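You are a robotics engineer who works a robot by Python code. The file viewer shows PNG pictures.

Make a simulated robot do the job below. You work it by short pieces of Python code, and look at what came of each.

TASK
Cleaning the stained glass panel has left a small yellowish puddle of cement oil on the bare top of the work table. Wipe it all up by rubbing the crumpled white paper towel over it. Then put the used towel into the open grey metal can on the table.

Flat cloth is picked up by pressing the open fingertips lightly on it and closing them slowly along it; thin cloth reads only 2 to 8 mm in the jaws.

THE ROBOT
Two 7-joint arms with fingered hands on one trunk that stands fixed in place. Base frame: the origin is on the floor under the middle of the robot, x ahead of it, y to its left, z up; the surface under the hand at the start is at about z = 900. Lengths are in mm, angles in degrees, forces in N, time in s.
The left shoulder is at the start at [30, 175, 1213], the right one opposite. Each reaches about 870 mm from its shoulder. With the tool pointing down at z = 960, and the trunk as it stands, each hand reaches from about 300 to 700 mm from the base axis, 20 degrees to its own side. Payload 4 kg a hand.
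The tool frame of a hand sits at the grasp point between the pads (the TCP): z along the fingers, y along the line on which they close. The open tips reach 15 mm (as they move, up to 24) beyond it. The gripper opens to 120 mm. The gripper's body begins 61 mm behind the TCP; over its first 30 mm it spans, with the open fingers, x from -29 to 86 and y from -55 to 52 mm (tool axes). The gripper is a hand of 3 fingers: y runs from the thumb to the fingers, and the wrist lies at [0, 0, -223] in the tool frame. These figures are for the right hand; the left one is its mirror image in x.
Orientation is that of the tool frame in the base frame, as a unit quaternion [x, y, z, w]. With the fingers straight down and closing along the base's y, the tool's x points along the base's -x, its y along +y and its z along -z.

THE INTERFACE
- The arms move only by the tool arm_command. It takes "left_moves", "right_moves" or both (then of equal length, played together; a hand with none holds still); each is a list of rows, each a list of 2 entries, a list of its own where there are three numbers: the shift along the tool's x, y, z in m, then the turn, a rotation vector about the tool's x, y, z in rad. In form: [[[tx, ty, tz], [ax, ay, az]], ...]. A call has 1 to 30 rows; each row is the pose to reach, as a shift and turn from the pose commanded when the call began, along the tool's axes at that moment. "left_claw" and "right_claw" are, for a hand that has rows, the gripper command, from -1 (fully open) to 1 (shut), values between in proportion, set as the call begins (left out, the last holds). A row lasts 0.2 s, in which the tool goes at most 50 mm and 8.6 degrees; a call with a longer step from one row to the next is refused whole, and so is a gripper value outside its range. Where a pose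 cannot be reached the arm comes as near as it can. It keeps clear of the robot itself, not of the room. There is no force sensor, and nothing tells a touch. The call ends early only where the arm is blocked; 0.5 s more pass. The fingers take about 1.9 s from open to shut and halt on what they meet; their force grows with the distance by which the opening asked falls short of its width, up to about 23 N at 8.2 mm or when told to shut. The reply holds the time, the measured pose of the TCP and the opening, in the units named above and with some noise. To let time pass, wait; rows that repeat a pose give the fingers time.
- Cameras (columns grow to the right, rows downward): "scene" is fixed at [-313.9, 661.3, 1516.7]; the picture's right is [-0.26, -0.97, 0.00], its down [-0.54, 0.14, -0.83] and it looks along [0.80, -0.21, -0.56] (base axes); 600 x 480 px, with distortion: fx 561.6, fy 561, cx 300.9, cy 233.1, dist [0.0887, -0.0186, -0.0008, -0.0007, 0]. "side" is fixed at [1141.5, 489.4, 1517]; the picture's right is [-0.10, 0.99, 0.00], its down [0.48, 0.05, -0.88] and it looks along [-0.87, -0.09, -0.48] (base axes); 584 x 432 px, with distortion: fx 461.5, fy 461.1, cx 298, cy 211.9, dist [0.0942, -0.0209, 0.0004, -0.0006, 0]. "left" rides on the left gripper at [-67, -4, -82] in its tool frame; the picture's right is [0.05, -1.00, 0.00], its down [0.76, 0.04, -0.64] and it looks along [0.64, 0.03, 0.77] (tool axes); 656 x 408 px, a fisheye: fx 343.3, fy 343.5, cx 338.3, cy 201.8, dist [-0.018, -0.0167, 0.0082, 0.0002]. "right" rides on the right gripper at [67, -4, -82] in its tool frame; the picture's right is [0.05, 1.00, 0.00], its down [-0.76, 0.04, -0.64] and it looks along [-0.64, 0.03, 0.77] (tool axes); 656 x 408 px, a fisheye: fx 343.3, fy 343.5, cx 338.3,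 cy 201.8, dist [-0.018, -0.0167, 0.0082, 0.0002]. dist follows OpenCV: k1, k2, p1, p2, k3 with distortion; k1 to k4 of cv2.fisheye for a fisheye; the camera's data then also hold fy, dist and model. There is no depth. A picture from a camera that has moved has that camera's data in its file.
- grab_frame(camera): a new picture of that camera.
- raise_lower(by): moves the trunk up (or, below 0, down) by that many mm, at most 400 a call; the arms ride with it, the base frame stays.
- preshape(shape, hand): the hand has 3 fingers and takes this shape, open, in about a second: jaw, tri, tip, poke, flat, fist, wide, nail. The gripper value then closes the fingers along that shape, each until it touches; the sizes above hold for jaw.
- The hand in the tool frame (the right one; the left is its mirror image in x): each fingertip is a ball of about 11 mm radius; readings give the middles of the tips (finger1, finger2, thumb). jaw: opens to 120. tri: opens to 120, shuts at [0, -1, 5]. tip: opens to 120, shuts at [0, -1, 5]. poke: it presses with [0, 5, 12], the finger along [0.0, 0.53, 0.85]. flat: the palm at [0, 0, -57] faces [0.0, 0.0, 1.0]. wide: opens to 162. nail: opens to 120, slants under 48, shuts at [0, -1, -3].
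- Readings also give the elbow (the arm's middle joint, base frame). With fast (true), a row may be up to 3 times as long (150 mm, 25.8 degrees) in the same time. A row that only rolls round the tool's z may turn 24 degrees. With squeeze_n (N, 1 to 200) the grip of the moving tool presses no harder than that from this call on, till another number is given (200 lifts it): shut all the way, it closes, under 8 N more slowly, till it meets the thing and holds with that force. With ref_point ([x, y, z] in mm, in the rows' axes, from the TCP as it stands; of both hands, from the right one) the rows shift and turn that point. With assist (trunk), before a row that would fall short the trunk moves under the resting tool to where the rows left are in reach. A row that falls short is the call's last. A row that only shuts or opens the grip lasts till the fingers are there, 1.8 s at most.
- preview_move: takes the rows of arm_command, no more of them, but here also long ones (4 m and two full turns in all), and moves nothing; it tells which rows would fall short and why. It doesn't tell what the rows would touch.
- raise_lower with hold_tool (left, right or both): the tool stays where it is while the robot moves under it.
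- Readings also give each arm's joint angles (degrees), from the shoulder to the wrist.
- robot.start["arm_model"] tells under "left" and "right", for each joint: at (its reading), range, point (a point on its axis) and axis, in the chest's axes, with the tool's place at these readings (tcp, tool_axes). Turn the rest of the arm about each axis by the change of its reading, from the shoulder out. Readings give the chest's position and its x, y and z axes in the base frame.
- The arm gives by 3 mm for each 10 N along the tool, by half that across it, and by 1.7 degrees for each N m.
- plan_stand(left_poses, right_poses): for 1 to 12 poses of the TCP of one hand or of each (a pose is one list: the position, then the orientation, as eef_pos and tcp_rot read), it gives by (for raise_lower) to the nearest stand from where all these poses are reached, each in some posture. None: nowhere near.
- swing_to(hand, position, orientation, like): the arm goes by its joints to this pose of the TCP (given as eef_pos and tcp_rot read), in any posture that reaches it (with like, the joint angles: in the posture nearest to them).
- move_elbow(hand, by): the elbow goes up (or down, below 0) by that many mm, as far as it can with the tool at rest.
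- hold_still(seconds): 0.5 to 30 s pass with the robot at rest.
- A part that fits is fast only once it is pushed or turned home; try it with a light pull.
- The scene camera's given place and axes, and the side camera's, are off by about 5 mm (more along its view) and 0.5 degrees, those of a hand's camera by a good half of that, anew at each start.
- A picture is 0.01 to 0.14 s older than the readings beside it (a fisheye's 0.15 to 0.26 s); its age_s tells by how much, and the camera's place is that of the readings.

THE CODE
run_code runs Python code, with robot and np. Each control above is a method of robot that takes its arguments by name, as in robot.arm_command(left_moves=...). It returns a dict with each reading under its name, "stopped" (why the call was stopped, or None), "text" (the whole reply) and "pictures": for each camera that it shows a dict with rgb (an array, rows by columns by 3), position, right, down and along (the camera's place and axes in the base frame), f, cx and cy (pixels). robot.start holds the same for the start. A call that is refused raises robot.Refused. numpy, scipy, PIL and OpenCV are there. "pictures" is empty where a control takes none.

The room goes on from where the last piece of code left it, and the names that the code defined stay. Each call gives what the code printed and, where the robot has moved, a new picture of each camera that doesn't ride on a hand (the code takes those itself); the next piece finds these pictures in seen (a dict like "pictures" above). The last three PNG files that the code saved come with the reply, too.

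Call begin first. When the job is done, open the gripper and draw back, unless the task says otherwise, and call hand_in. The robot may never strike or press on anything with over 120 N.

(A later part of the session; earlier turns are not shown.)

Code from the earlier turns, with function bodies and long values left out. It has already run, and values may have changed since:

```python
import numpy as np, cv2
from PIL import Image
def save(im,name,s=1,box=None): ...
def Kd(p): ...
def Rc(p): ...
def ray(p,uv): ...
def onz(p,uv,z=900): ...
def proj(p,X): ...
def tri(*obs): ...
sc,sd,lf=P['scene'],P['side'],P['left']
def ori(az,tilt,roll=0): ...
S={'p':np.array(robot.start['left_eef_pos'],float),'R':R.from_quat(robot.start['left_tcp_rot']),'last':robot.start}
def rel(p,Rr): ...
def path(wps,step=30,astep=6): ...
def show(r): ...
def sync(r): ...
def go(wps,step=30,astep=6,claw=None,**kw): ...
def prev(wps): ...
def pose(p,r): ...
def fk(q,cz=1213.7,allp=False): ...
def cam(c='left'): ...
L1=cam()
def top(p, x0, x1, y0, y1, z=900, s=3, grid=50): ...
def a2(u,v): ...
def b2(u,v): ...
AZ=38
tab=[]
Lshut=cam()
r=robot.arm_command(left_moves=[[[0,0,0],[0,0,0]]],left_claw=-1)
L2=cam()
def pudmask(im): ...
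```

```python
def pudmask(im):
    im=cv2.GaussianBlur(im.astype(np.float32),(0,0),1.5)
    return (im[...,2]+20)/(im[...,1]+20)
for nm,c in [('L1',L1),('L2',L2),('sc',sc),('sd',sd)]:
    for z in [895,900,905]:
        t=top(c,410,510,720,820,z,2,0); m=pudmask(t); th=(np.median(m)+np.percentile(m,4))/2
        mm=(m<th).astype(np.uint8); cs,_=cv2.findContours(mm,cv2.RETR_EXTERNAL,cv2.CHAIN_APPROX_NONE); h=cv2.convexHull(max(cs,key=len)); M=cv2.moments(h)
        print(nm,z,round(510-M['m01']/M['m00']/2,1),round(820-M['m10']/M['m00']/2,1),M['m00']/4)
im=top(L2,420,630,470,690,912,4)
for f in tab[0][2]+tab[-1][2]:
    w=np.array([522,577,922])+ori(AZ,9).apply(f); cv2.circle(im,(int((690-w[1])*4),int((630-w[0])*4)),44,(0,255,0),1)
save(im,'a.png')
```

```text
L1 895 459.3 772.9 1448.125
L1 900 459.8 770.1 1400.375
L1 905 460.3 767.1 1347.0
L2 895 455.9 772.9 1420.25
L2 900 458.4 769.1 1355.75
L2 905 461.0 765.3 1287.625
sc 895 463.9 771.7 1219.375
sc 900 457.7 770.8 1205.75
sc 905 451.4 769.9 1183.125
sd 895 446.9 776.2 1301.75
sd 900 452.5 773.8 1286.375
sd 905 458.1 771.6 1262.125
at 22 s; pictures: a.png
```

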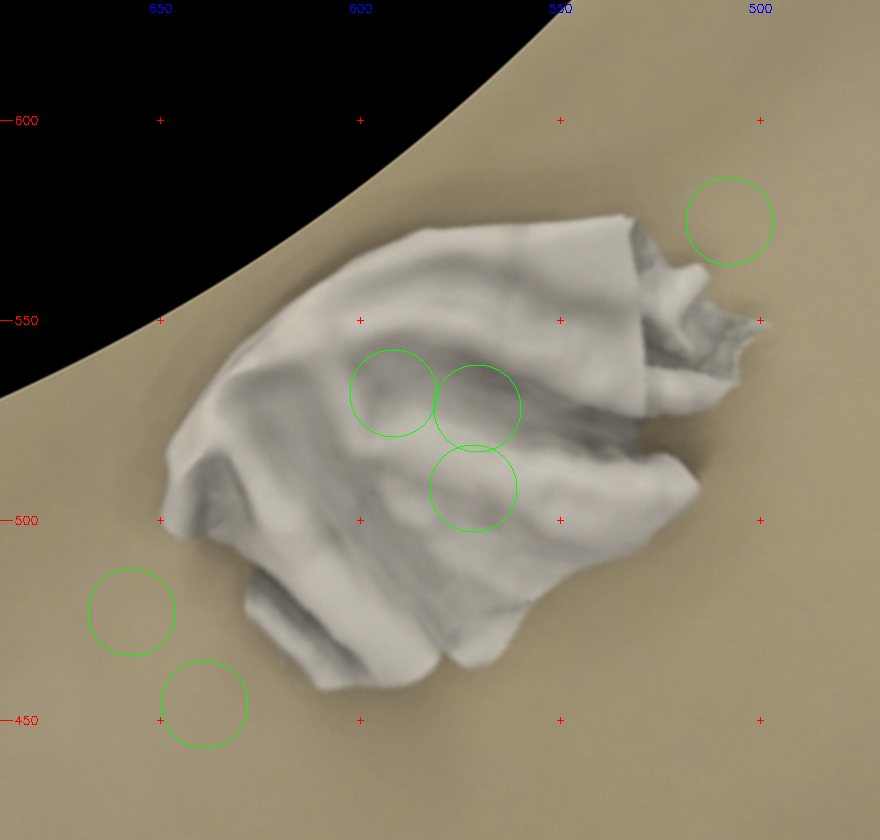

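```python
AZ=35
G=np.array([521,575,922.])
go([(G+[0,0,25],ori(AZ,9))],step=20)
go([(G,None)],step=8)
A=cam()
for c in [-0.7,-0.4,-0.1,0.2]:
    r=robot.arm_command(left_moves=[[[0,0,0],[0,0,0]]],left_claw=c); show(r); print(r['left_fingertips'])
B=cam()
save(np.vstack([A['rgb'],B['rgb']]),'a.png',1.5)
```

```text
t 23.0 stopped None pos [519.2, 575.7, 945.1] err [-1.8  0.7 -1.9] rerr [-0.1  0.1  0.2] open 160.5 q [27.7, 47.3, -18.9, 55.3, -1.2, 57.1, 85.9]
t 24.2 stopped None pos [520.7, 574.2, 922.4] err [-0.3 -0.8  0.4] rerr [-0.1  0.1  0.1] open 160.5 q [28.2, 49.0, -18.8, 56.4, -0.9, 54.3, 85.9]
t 29.7 stopped None pos [520.7, 574.2, 922.5] err [-0.3 -0.8  0.5] rerr [-0.1  0.1  0.1] open 128.5 q [28.1, 49.0, -18.8, 56.4, -0.9, 54.3, 86.0]
[[-15.3, 77.4, 2.7], [15.1, 75.6, 1.7], [0.7, -80.6, -2.1]]
t 31.1 stopped None pos [520.7, 574.2, 922.5] err [-0.3 -0.8  0.5] rerr [-0.1  0.1  0.1] open 112.4 q [28.1, 49.0, -18.8, 56.4, -0.9, 54.3, 85.9]
[[-15.4, 55.9, 7.7], [15.7, 57.3, 8.2], [0.4, -58.3, 7.3]]
t 32.1 stopped None pos [521.0, 574.3, 922.4] err [ 0.  -0.7  0.4] rerr [-0.2  0.   0.2] open 54.5 q [28.1, 49.1, -18.8, 56.3, -0.9, 54.4, 86.0]
[[-14.4, 43.1, 7.5], [14.4, 44.4, 7.4], [0.6, -42.5, 6.2]]
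t 33.3 stopped None pos [520.9, 574.4, 922.3] err [-0.1 -0.6  0.3] rerr [-0.2  0.   0.1] open 64.2 q [28.2, 49.1, -18.8, 56.3, -0.9, 54.4, 85.9]
[[-15.5, 42.9, 5.2], [14.0, 43.2, 4.8], [0.2, -44.1, 4.5]]
at 33 s; pictures: scene, side, a.png
```

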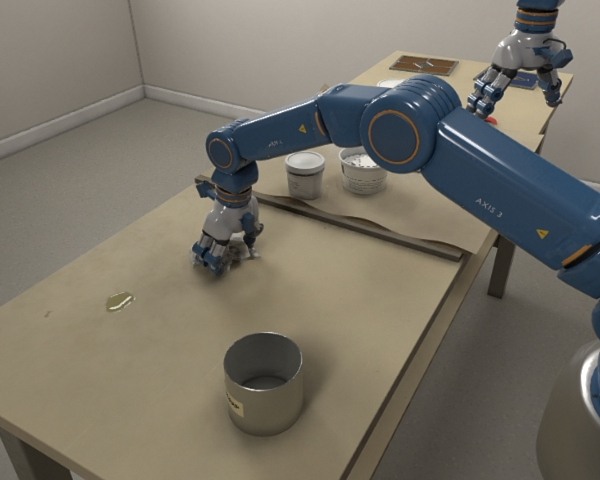

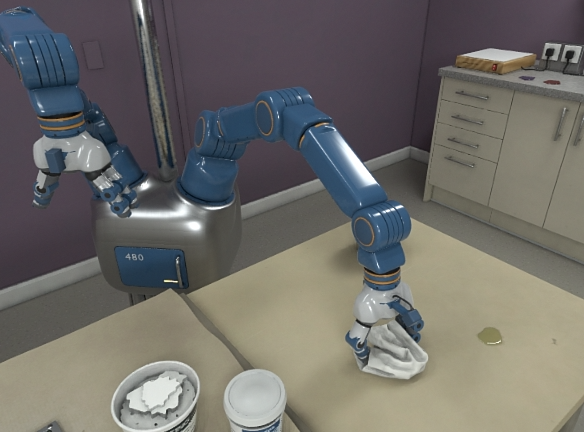

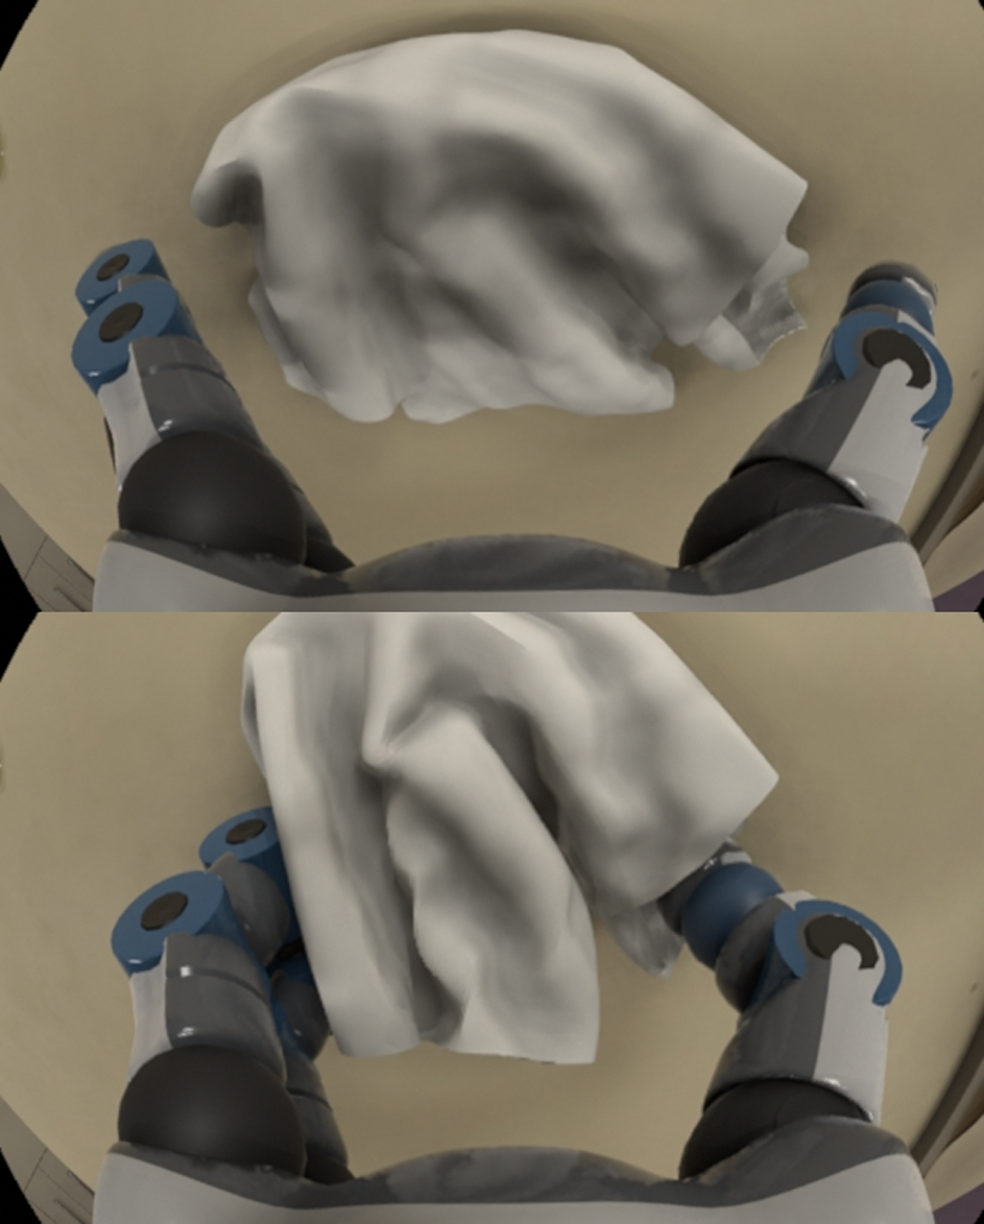

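```python
def views(name='v.png',pt=None,half=70,s=4,left=True):
    pt=S['p'] if pt is None else pt
    out=[];V={}
    for c in ['scene','side']:
        p=cam(c);V[c]=p;u,v=proj(p,pt).astype(int)
        im=cv2.copyMakeBorder(p['rgb'],200,200,200,200,0)[v+200-half:v+200+half,u+200-half:u+200+half]
        out.append(cv2.resize(im,None,fx=s,fy=s,interpolation=cv2.INTER_CUBIC))
    im=np.hstack(out)
    if left:
        V['left']=cam();l=V['left']['rgb'];k=im.shape[1]/l.shape[1]
        im=np.vstack([im,cv2.resize(l,(im.shape[1],int(l.shape[0]*k)),interpolation=cv2.INTER_CUBIC)])
    Image.fromarray(im).save(name);return V
V=views()
```

```text
at 33 s; pictures: v.png
```

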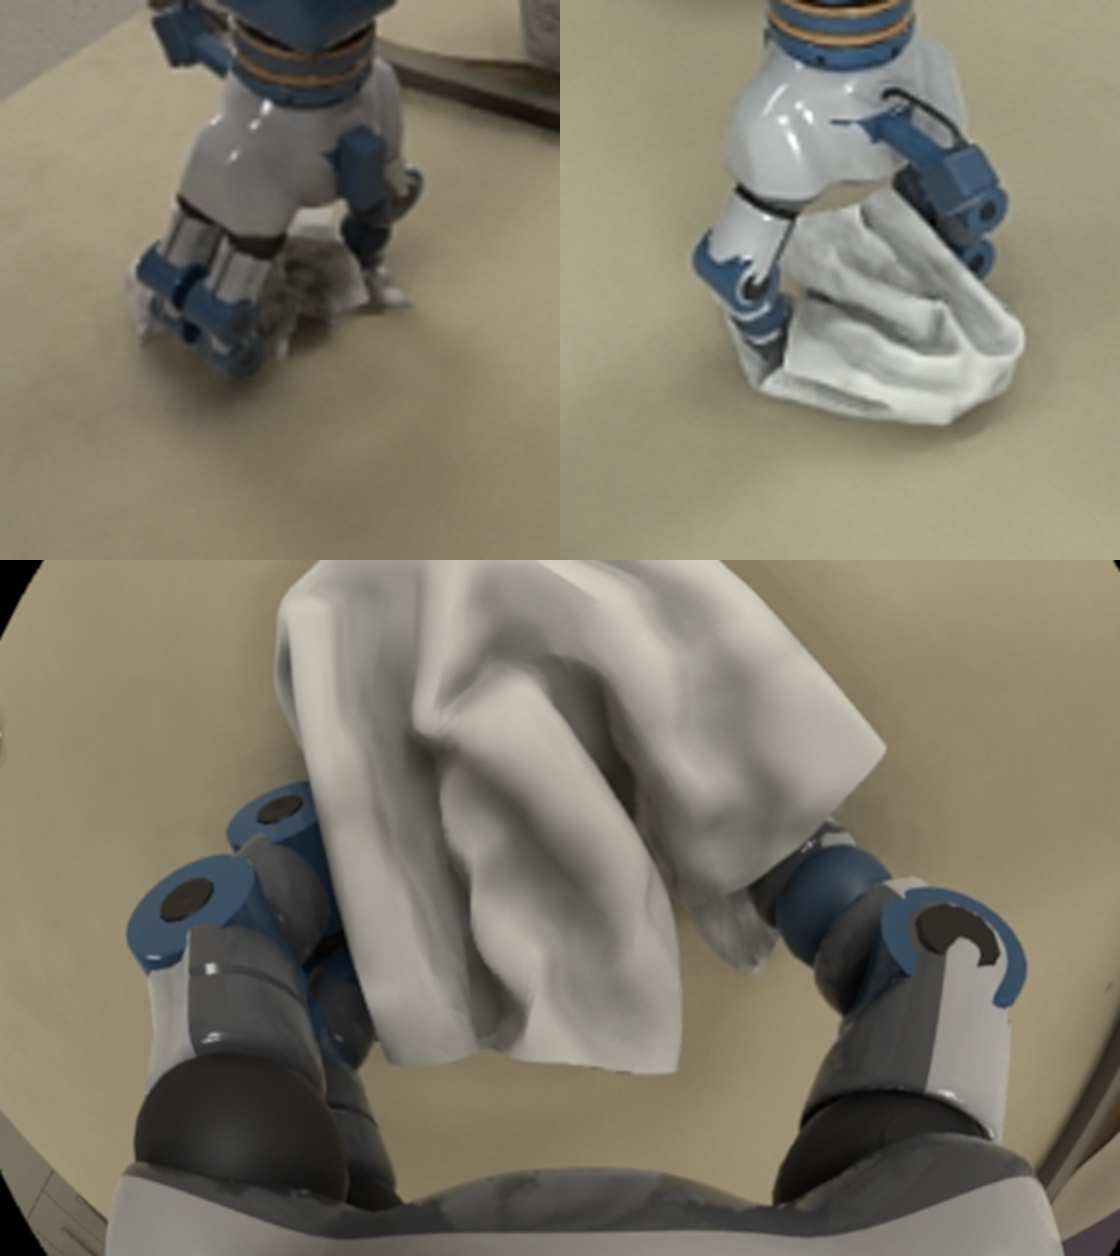

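```python
for c in [0.5,1]:
    r=robot.arm_command(left_moves=[[[0,0,0],[0,0,0]]]*2,left_claw=c); show(r); print(r['left_fingertips'])
r=robot.hold_still(seconds=1);show(r); print(r['left_fingertips'])
V=views()
```

```text
t 34.6 stopped None pos [520.9, 574.4, 922.3] err [-0.1 -0.6  0.3] rerr [-0.2  0.2  0.1] open 32.1 q [28.2, 49.1, -18.8, 56.3, -0.9, 54.4, 85.9]
[[-15.0, 22.2, 1.8], [16.1, 21.4, 1.7], [-0.2, -20.7, 0.3]]
t 35.8 stopped None pos [520.9, 574.4, 922.3] err [-0.1 -0.6  0.3] rerr [-0.2  0.   0.1] open 18.7 q [28.2, 49.1, -18.8, 56.3, -0.9, 54.4, 85.9]
[[-14.8, 11.7, -1.4], [15.0, 10.3, -1.1], [0.0, -9.5, -4.2]]
t 36.9 stopped None pos [521.0, 574.4, 922.3] err [ 0.  -0.6  0.3] rerr [-0.2  0.   0.1] open 10.1 q [28.2, 49.1, -18.8, 56.3, -0.9, 54.4, 86.0]
[[-15.8, 9.1, 1.5], [16.8, 9.0, 0.8], [-0.6, -6.8, -2.7]]
at 37 s; pictures: scene, side, v.png
```

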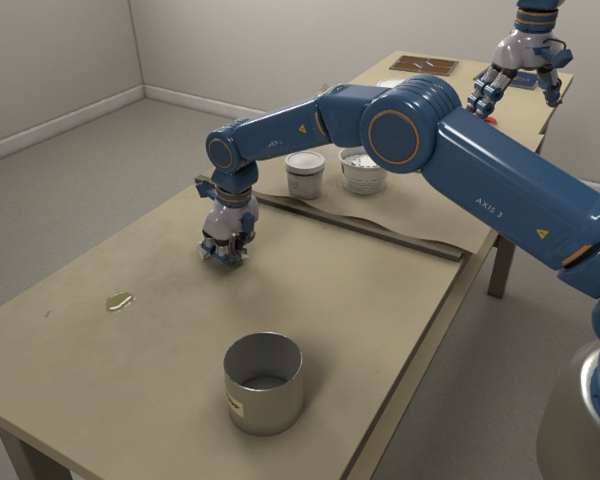

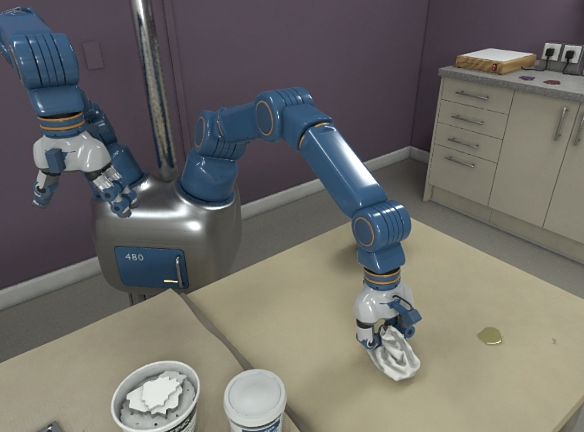

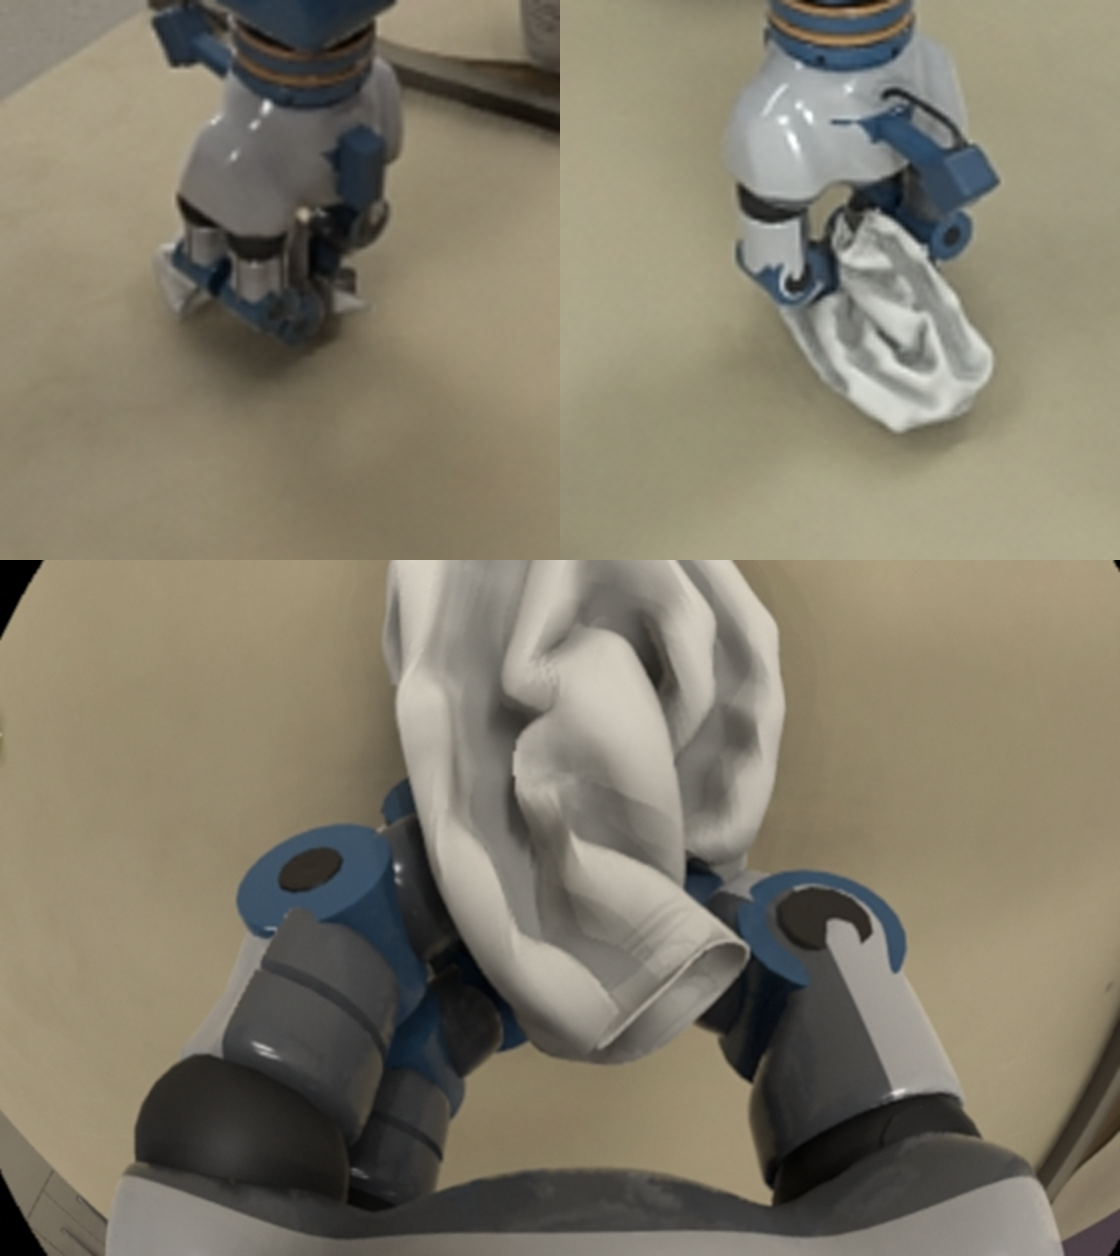

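```python
go([(G+[0,0,30],None)],step=8)
r=go([(G+[0,0,85],None)],step=15); print(r['left_fingertips'])
r=robot.hold_still(seconds=1);show(r)
V=views()
```

```text
t 38.3 stopped None pos [519.3, 575.4, 953.5] err [-1.7  0.4  1.5] rerr [-0.2  0.   0.2] open 9.4 q [27.2, 46.5, -19.3, 55.7, -1.2, 57.5, 86.0]
t 39.5 stopped None pos [520.4, 575.6, 1005.3] err [-0.6  0.6 -1.7] rerr [-0.2  0.   0.1] open 9.4 q [26.0, 43.9, -19.8, 51.1, -1.5, 64.9, 86.1]
[[-16.1, 8.1, 0.9], [16.2, 7.1, 0.7], [-0.6, -6.8, -2.7]]
t 40.5 stopped None pos [520.8, 575.7, 1005.8] err [-0.2  0.7 -1.2] rerr [-0.1  0.1  0.1] open 9.4 q [26.0, 44.0, -19.8, 50.8, -1.4, 65.2, 86.1]
at 41 s; pictures: scene, side, v.png
```

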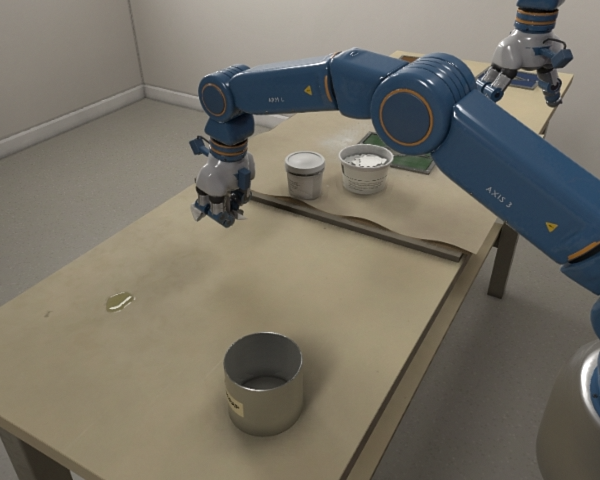

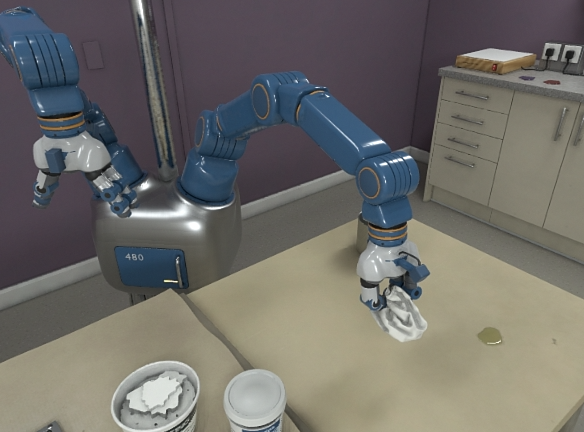

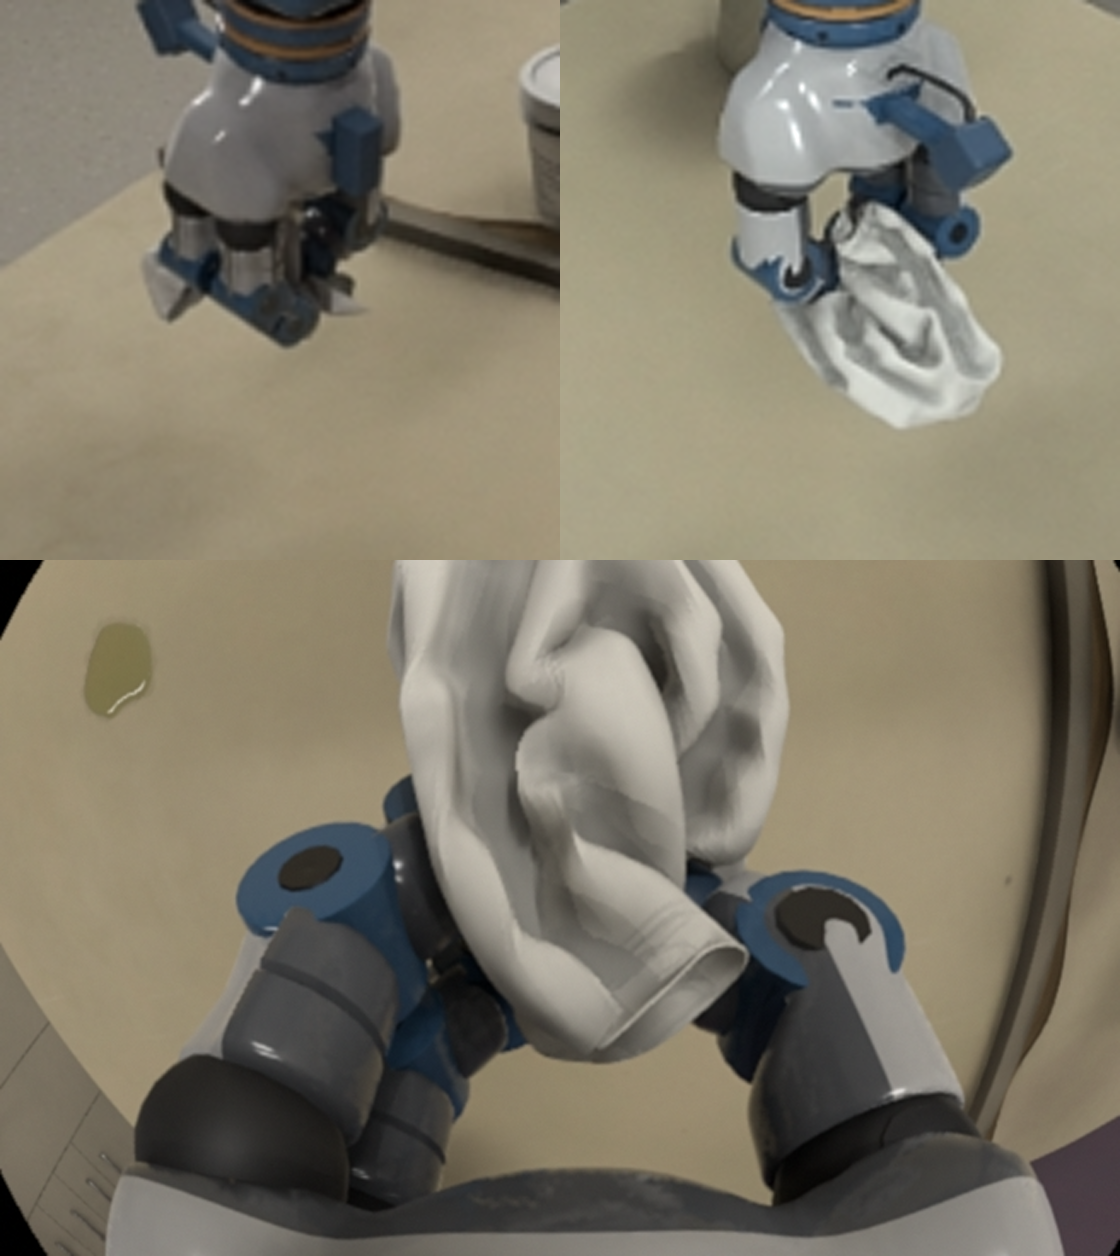

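```python
G2=np.array([450,545,925.])
go([(G2+[0,0,50],ori(42,5))],step=20)
go([(G2,None)],step=10)
for c in [0.5,0,-0.5,-1]:
    r=robot.arm_command(left_moves=[[[0,0,0],[0,0,0]]],left_claw=c); show(r)
go([(G2+[0,0,30],None)],step=10)
go([(G2+[20,20,110],ori(42,20))],step=20)
robot.hold_still(seconds=1)
V=views(pt=G2+[20,20,0])
```

```text
t 42.0 stopped None pos [449.7, 545.4, 971.8] err [-0.3  0.4 -3.2] rerr [0.2 0.1 0.3] open 9.4 q [22.5, 33.7, -23.5, 76.9, -2.7, 53.4, 92.1]
t 43.5 stopped None pos [449.3, 547.7, 926.1] err [-0.7  2.7  1.1] rerr [0.  0.2 0.3] open 9.4 q [24.7, 37.8, -22.9, 78.4, -1.3, 47.7, 90.9]
t 44.6 stopped None pos [449.3, 547.9, 926.3] err [-0.7  2.9  1.3] rerr [0.  0.2 0.3] open 40.2 q [24.7, 37.8, -22.9, 78.4, -1.3, 47.7, 90.9]
t 45.6 stopped None pos [449.3, 547.9, 926.3] err [-0.7  2.9  1.3] rerr [0.  0.2 0.3] open 81.3 q [24.7, 37.8, -22.9, 78.4, -1.3, 47.7, 90.9]
t 46.6 stopped None pos [449.3, 547.8, 926.3] err [-0.7  2.8  1.3] rerr [0.  0.2 0.3] open 119.9 q [24.7, 37.8, -22.9, 78.4, -1.3, 47.7, 90.9]
t 51.8 stopped None pos [449.3, 547.8, 926.3] err [-0.7  2.8  1.3] rerr [0.  0.2 0.3] open 157.4 q [24.7, 37.8, -22.9, 78.4, -1.3, 47.7, 90.9]
t 52.8 stopped None pos [448.6, 547.3, 955.8] err [-1.4  2.3  0.8] rerr [0.1 0.3 0.3] open 157.4 q [24.2, 34.7, -21.9, 77.5, -3.4, 51.6, 92.3]
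t 54.2 stopped None pos [470.0, 564.9, 1034.4] err [ 0.  -0.1 -0.6] rerr [0.  0.2 0.4] open 157.4 q [18.1, 25.3, -24.9, 82.5, -7.7, 41.7, 95.4]
at 55 s; pictures: scene, side, v.png
```

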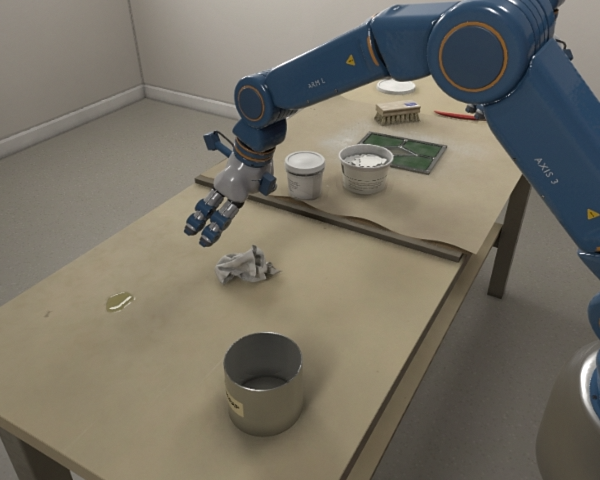

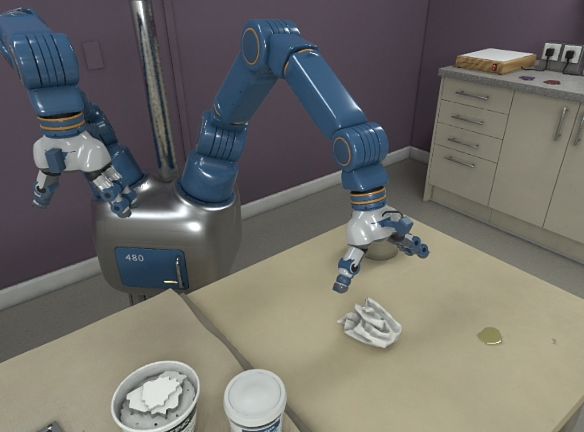

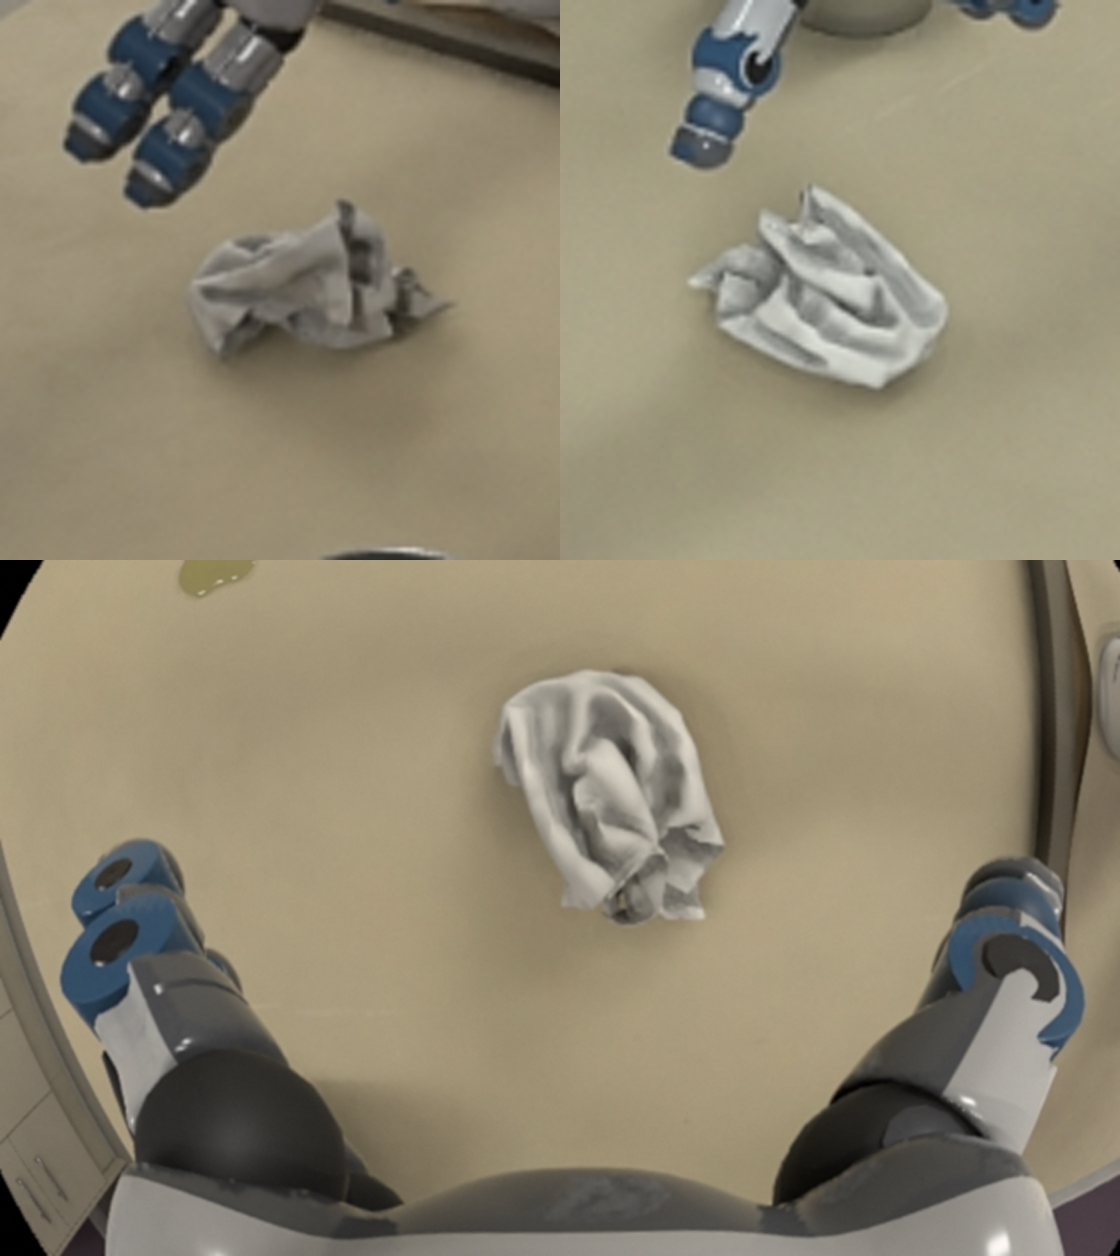

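```python
pt=G2+[20,20,0]
def unv(V,pt,c,u,v,half=70,s=4):
    if c=='left':
        k=4*half*s/656; return (V[c],((u+.5)/k-.5,(v-2*half*s+.5)/k-.5))
    u0,v0=proj(V[c],pt).astype(int)
    if c=='side': u-=2*half*s
    return (V[c],(u0-half+(u+.5)/s-.5,v0-half+(v+.5)/s-.5))
f=lambda c,u,v:unv(V,pt,c,u,v)
print('top tip',tri(f('scene',343,203),f('side',810,187)), proj(V['left'],tri(f('scene',343,203),f('side',810,187))[0])*1120/656+[0,560])
print('tail',tri(f('scene',453,305),f('side',690,283),f('left',703,917)))
print('far left',tri(f('scene',192,288),f('side',945,310),f('left',508,705)))
print('bump',tri(f('side',877,280),f('left',570,768)))
V1=V
ims=[]
for z in [910,925,940]:
    ims.append(np.hstack([top(V[c],410,560,490,640,z,2.6) for c in ('left','scene','side')]))
save(np.vstack(ims),'a.png')
```

```text
top tip (array([458.3, 542.8, 971.7]), [3.6, 3.6]) [617.1 903.8]
tail (array([459. , 493.5, 908.1]), [1.0, 1.1, 1.3])
far left (array([479.5, 606.9, 923.9]), [3.0, 2.8, 0.4])
bump (array([476.5, 577.4, 935.5]), [1.1, 1.1])
at 55 s; pictures: a.png
```

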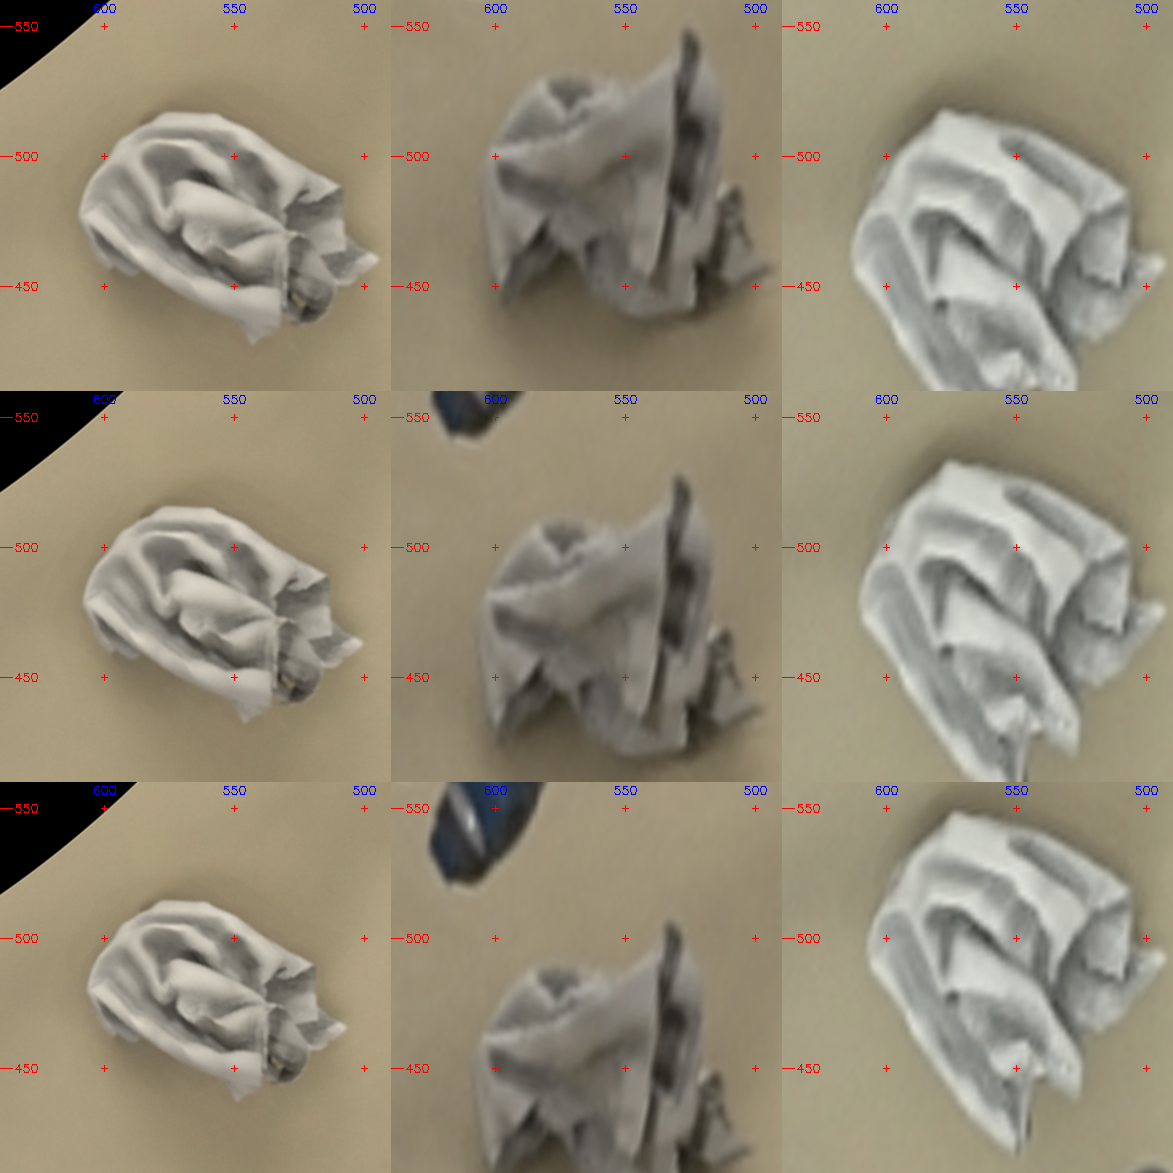

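```python
r=robot.preshape(shape='jaw',hand='left'); show(r)
O3=ori(56,45); G3=np.array([465,551,941.])
zt=O3.apply([0,0,1])
go([(G3-zt*50+[0,0,45],O3)],step=20,astep=5,claw=-0.7)
go([(G3-zt*30+[0,0,10],O3)],step=12)
go([(G3,O3)],step=10)
robot.hold_still(seconds=0.5)
V=views()
```

```text
t 56.1 stopped None pos [469.9, 565.1, 1034.1] err [-0.1  0.1 -0.9] rerr [0.  0.2 0.4] open 120.0 q [18.2, 25.3, -24.9, 82.5, -7.7, 41.7, 95.4]
t 57.8 stopped None pos [445.6, 520.1, 1019.8] err [ 0.4 -1.6 -1.6] rerr [ 0.4 -0.1 -0.1] open 103.2 q [-29.5, 36.6, -76.6, 117.2, -27.0, -4.4, 144.4]
t 59.8 stopped None pos [452.9, 534.6, 972.9] err [-0.2  1.2  0.7] rerr [0.3 0.1 0.1] open 103.3 q [-19.5, 42.9, -69.8, 114.9, -24.0, -10.4, 144.6]
t 61.1 stopped None pos [463.9, 550.4, 939.6] err [-1.1 -0.6 -1.4] rerr [0.3 0.1 0.1] open 103.3 q [-12.8, 48.1, -65.9, 110.5, -25.7, -13.1, 148.8]
at 62 s; pictures: scene, side, v.png
```

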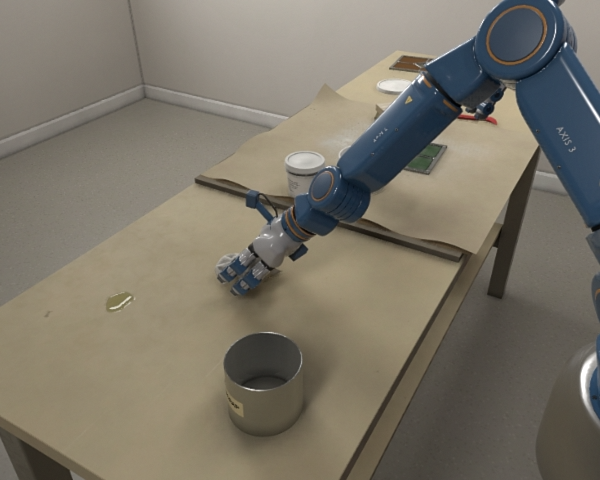

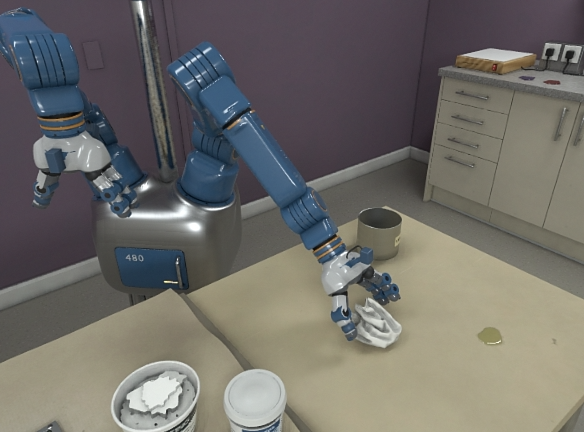

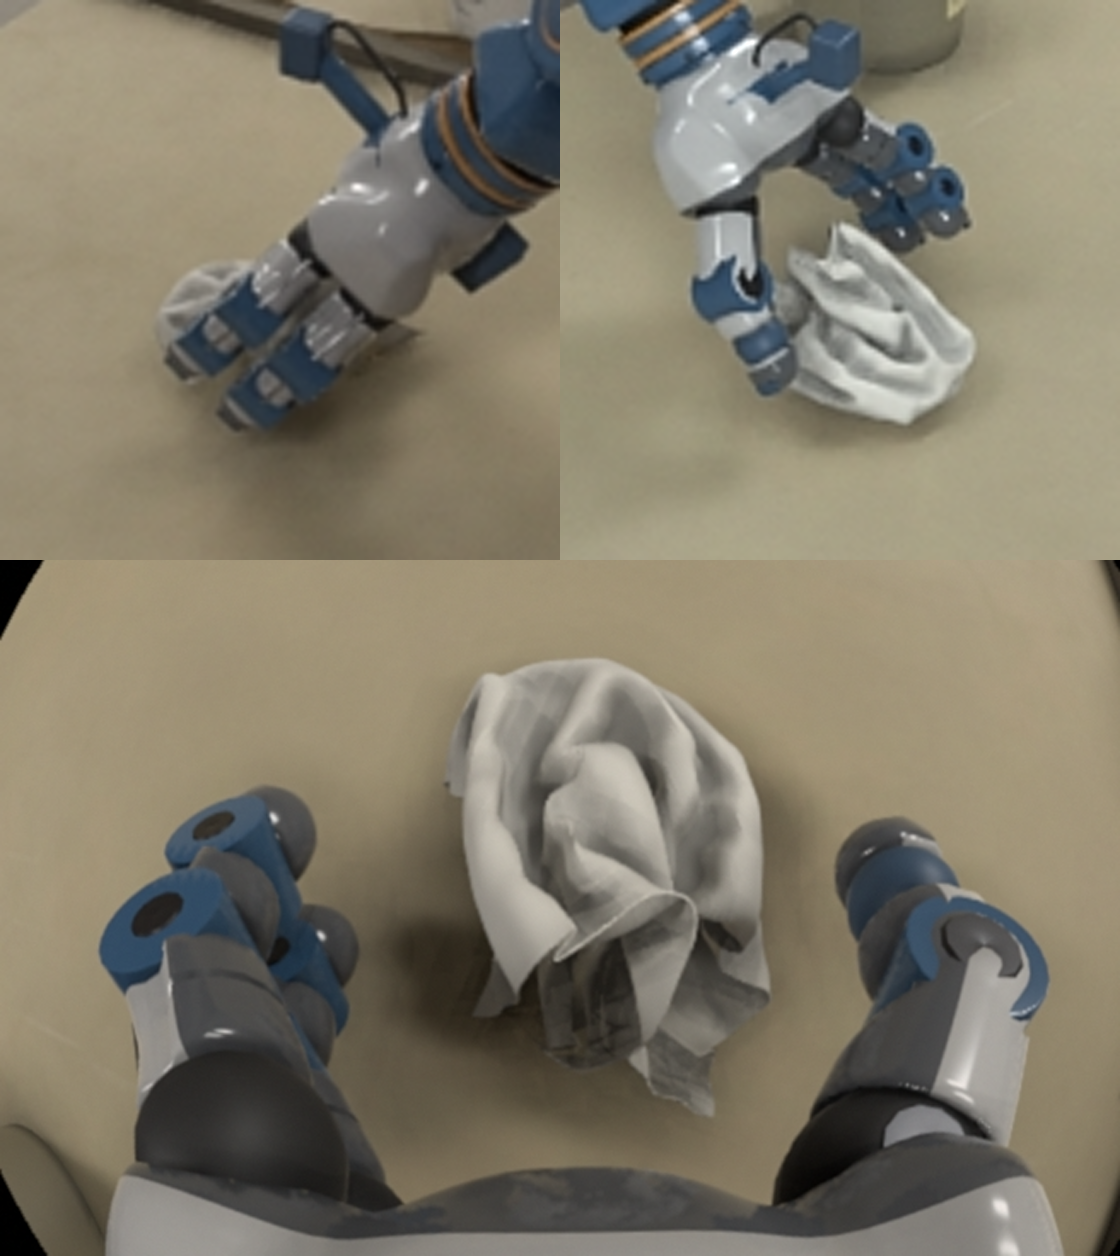

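```python
ims=[]
for c in [-0.2,0.2,0.6,1]:
    r=robot.arm_command(left_moves=[[[0,0,0],[0,0,0]]]*2,left_claw=c); show(r); print(r['left_fingertips']); ims.append(cam()['rgb'])
r=robot.hold_still(seconds=1);show(r); print(r['left_fingertips'])
save(np.vstack([np.hstack(ims[:2]),np.hstack(ims[2:])]),'a.png')
V=views()
```

```text
t 63.2 stopped None pos [463.9, 550.2, 939.4] err [-1.1 -0.8 -1.6] rerr [0.3 0.1 0.1] open 72.1 q [-12.8, 48.1, -65.9, 110.6, -25.7, -13.1, 148.8]
[[-15.0, 47.0, 5.6], [15.5, 47.1, 4.5], [0.5, -48.2, 2.7]]
t 64.4 stopped None pos [463.9, 550.2, 939.4] err [-1.1 -0.8 -1.6] rerr [0.3 0.1 0.1] open 47.5 q [-12.8, 48.1, -65.9, 110.6, -25.7, -13.1, 148.8]
[[-15.3, 35.0, 5.2], [15.4, 33.6, 5.7], [0.2, -35.2, 2.5]]
t 65.4 stopped None pos [463.9, 550.3, 939.4] err [-1.1 -0.7 -1.6] rerr [0.3 0.1 0.1] open 26.6 q [-12.8, 48.1, -65.9, 110.6, -25.7, -13.1, 148.8]
[[-14.7, 16.1, 0.3], [15.1, 14.8, -0.1], [-0.2, -14.6, -3.3]]
t 66.5 stopped None pos [463.9, 550.3, 939.4] err [-1.1 -0.7 -1.6] rerr [0.3 0.1 0.1] open 13.1 q [-12.8, 48.1, -65.9, 110.6, -25.7, -13.1, 148.8]
[[-15.4, 7.3, -0.3], [15.0, 7.5, 0.4], [0.0, -8.6, -3.5]]
t 67.5 stopped None pos [463.9, 550.2, 939.4] err [-1.1 -0.8 -1.6] rerr [0.3 0.1 0.1] open 10.2 q [-12.8, 48.1, -65.9, 110.6, -25.7, -13.1, 148.8]
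[[-15.3, 7.2, -0.3], [16.2, 7.0, 0.8], [-0.2, -8.1, -0.9]]
at 68 s; pictures: scene, side, a.png, v.png
```

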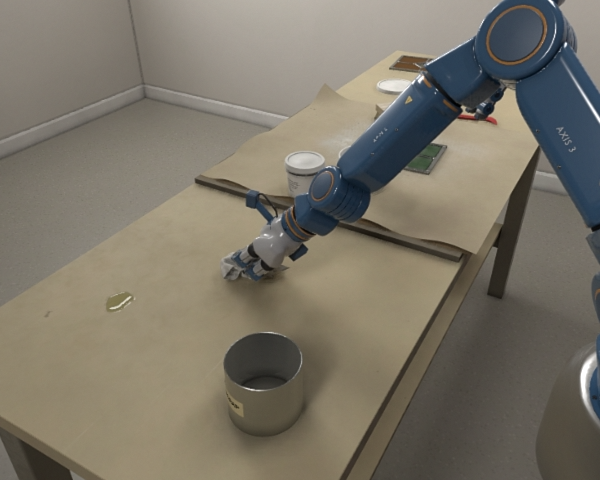

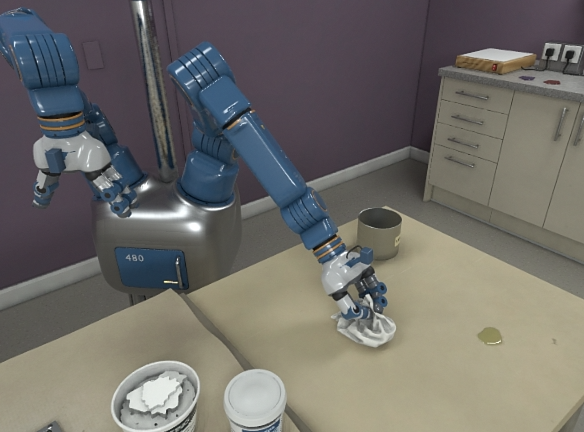

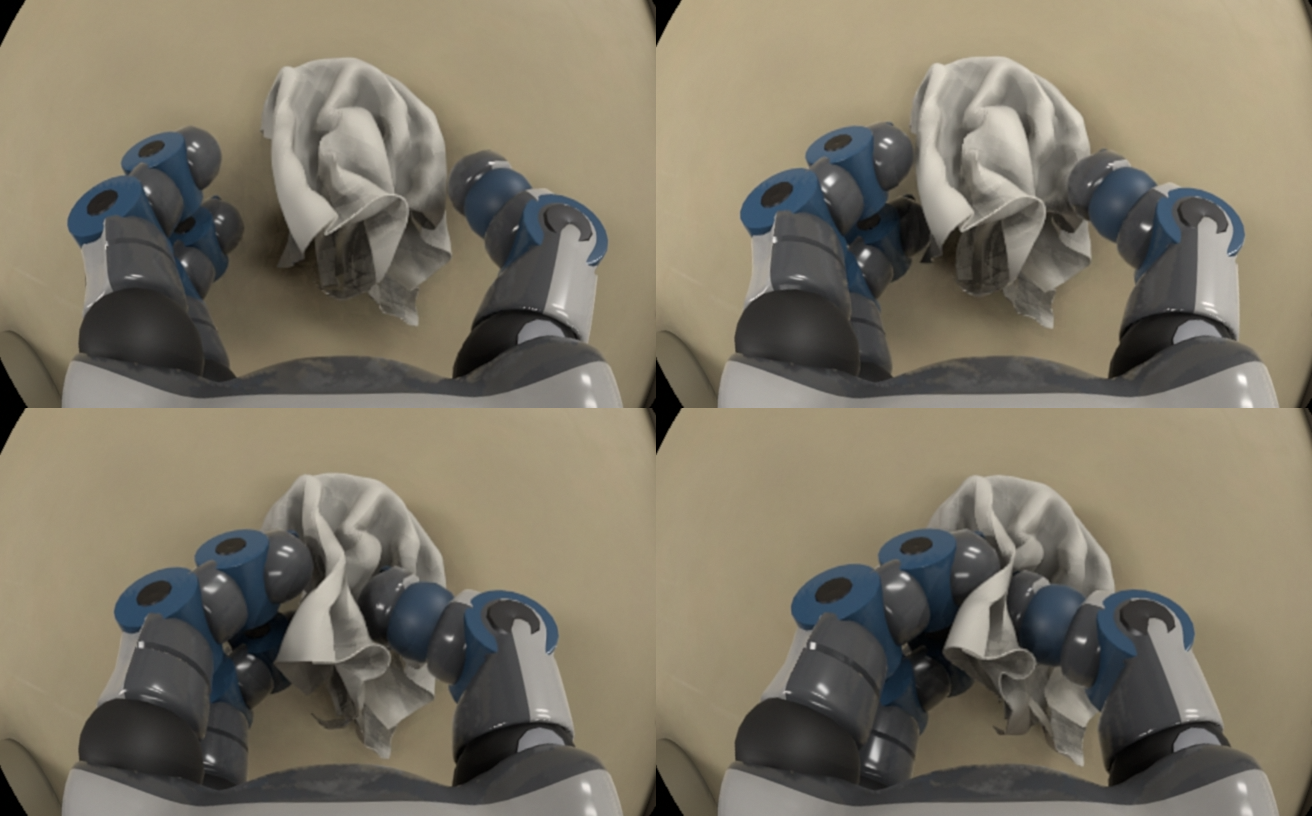

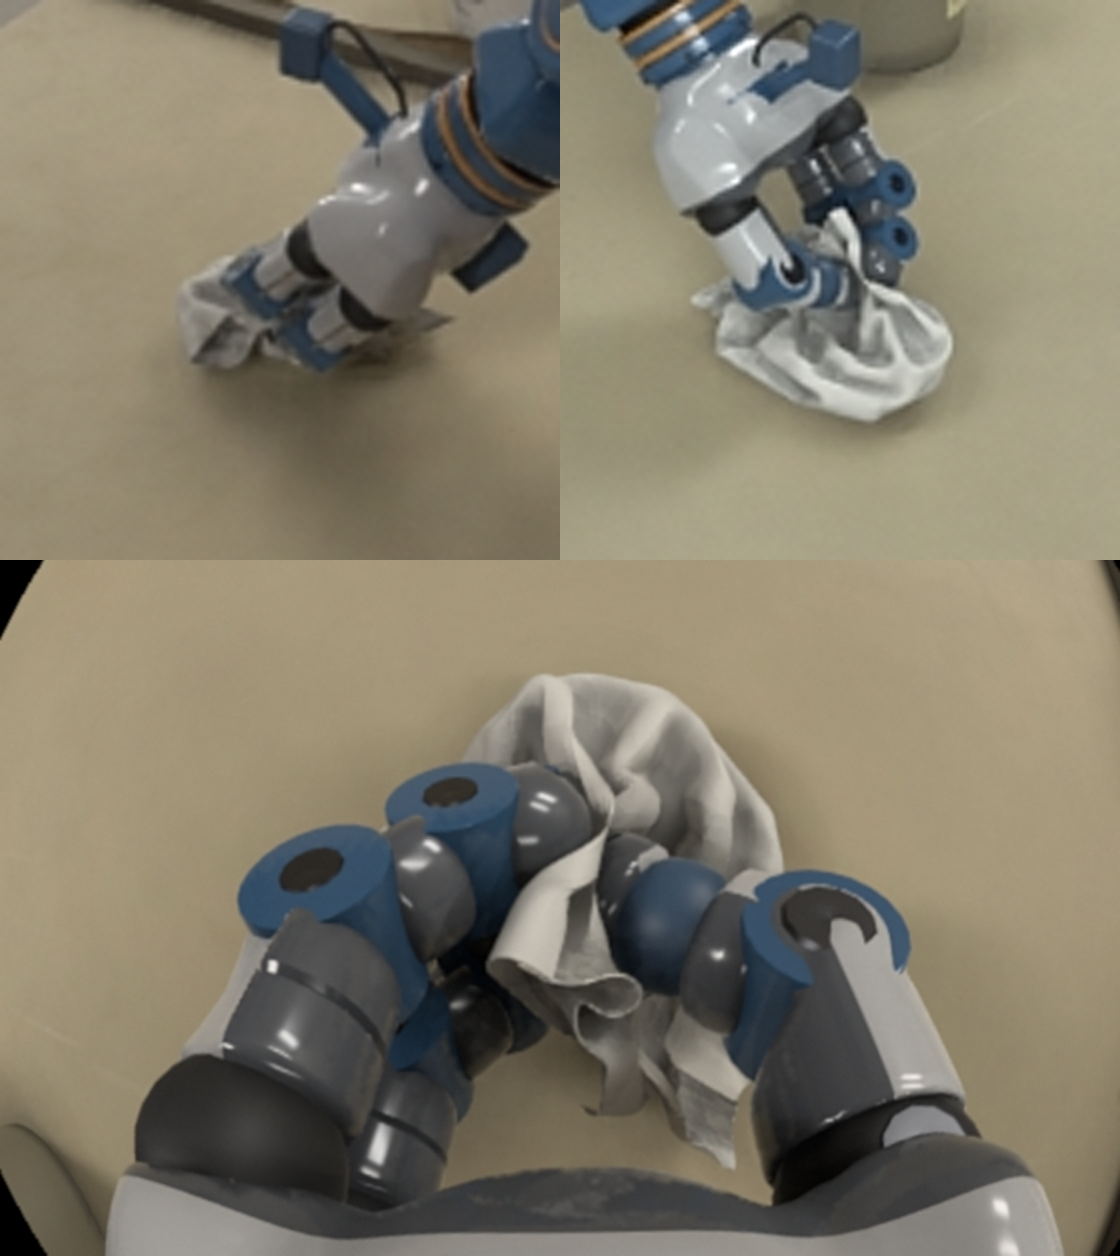

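```python
go([(G3+[0,0,20],None)],step=7)
go([(G3+[0,0,55],None)],step=15)
OW=ori(55,45); PC=np.array([458.5,770,0.]); u=np.array([np.cos(np.radians(55)),np.sin(np.radians(55)),0]); w=np.array([-u[1],u[0],0]); Z=np.array([0,0,1.])
W=lambda a,b,z: PC+a*u+b*w+z*Z
prev([(W(-10,5,990),OW),(W(-10,5,930),OW),(W(30,40,928),OW),(W(30,-40,928),OW),(W(-50,-40,928),OW),(W(-50,40,928),OW)])
r=go([(W(-10,5,990),OW)],step=25)
robot.hold_still(seconds=0.5)
V=views(pt=W(-10,5,950))
```

```text
t 68.5 stopped None pos [464.3, 551.2, 962.4] err [-0.7  0.2  1.4] rerr [0.4 0.  0.1] open 9.3 q [-14.5, 44.3, -66.5, 110.6, -26.9, -10.0, 147.3]
t 69.7 stopped None pos [464.1, 552.5, 996.8] err [-0.9  1.5  0.8] rerr [0.4 0.  0.1] open 9.3 q [-17.3, 38.5, -67.4, 110.1, -28.3, -4.8, 144.8]
every row is in reach
left fingertips at the last pose, as now bent (base frame): [[397.0, 766.0, 940.0], [385.0, 748.0, 916.0], [402.0, 747.0, 930.0]]
t 72.0 stopped None pos [447.9, 765.8, 991.2] err [-0.8  1.1  1.2] rerr [-0.  -0.1  0.3] open 9.3 q [49.5, 37.1, -4.6, 69.5, -31.0, 13.9, 114.1]
at 73 s; pictures: scene, side, v.png
```

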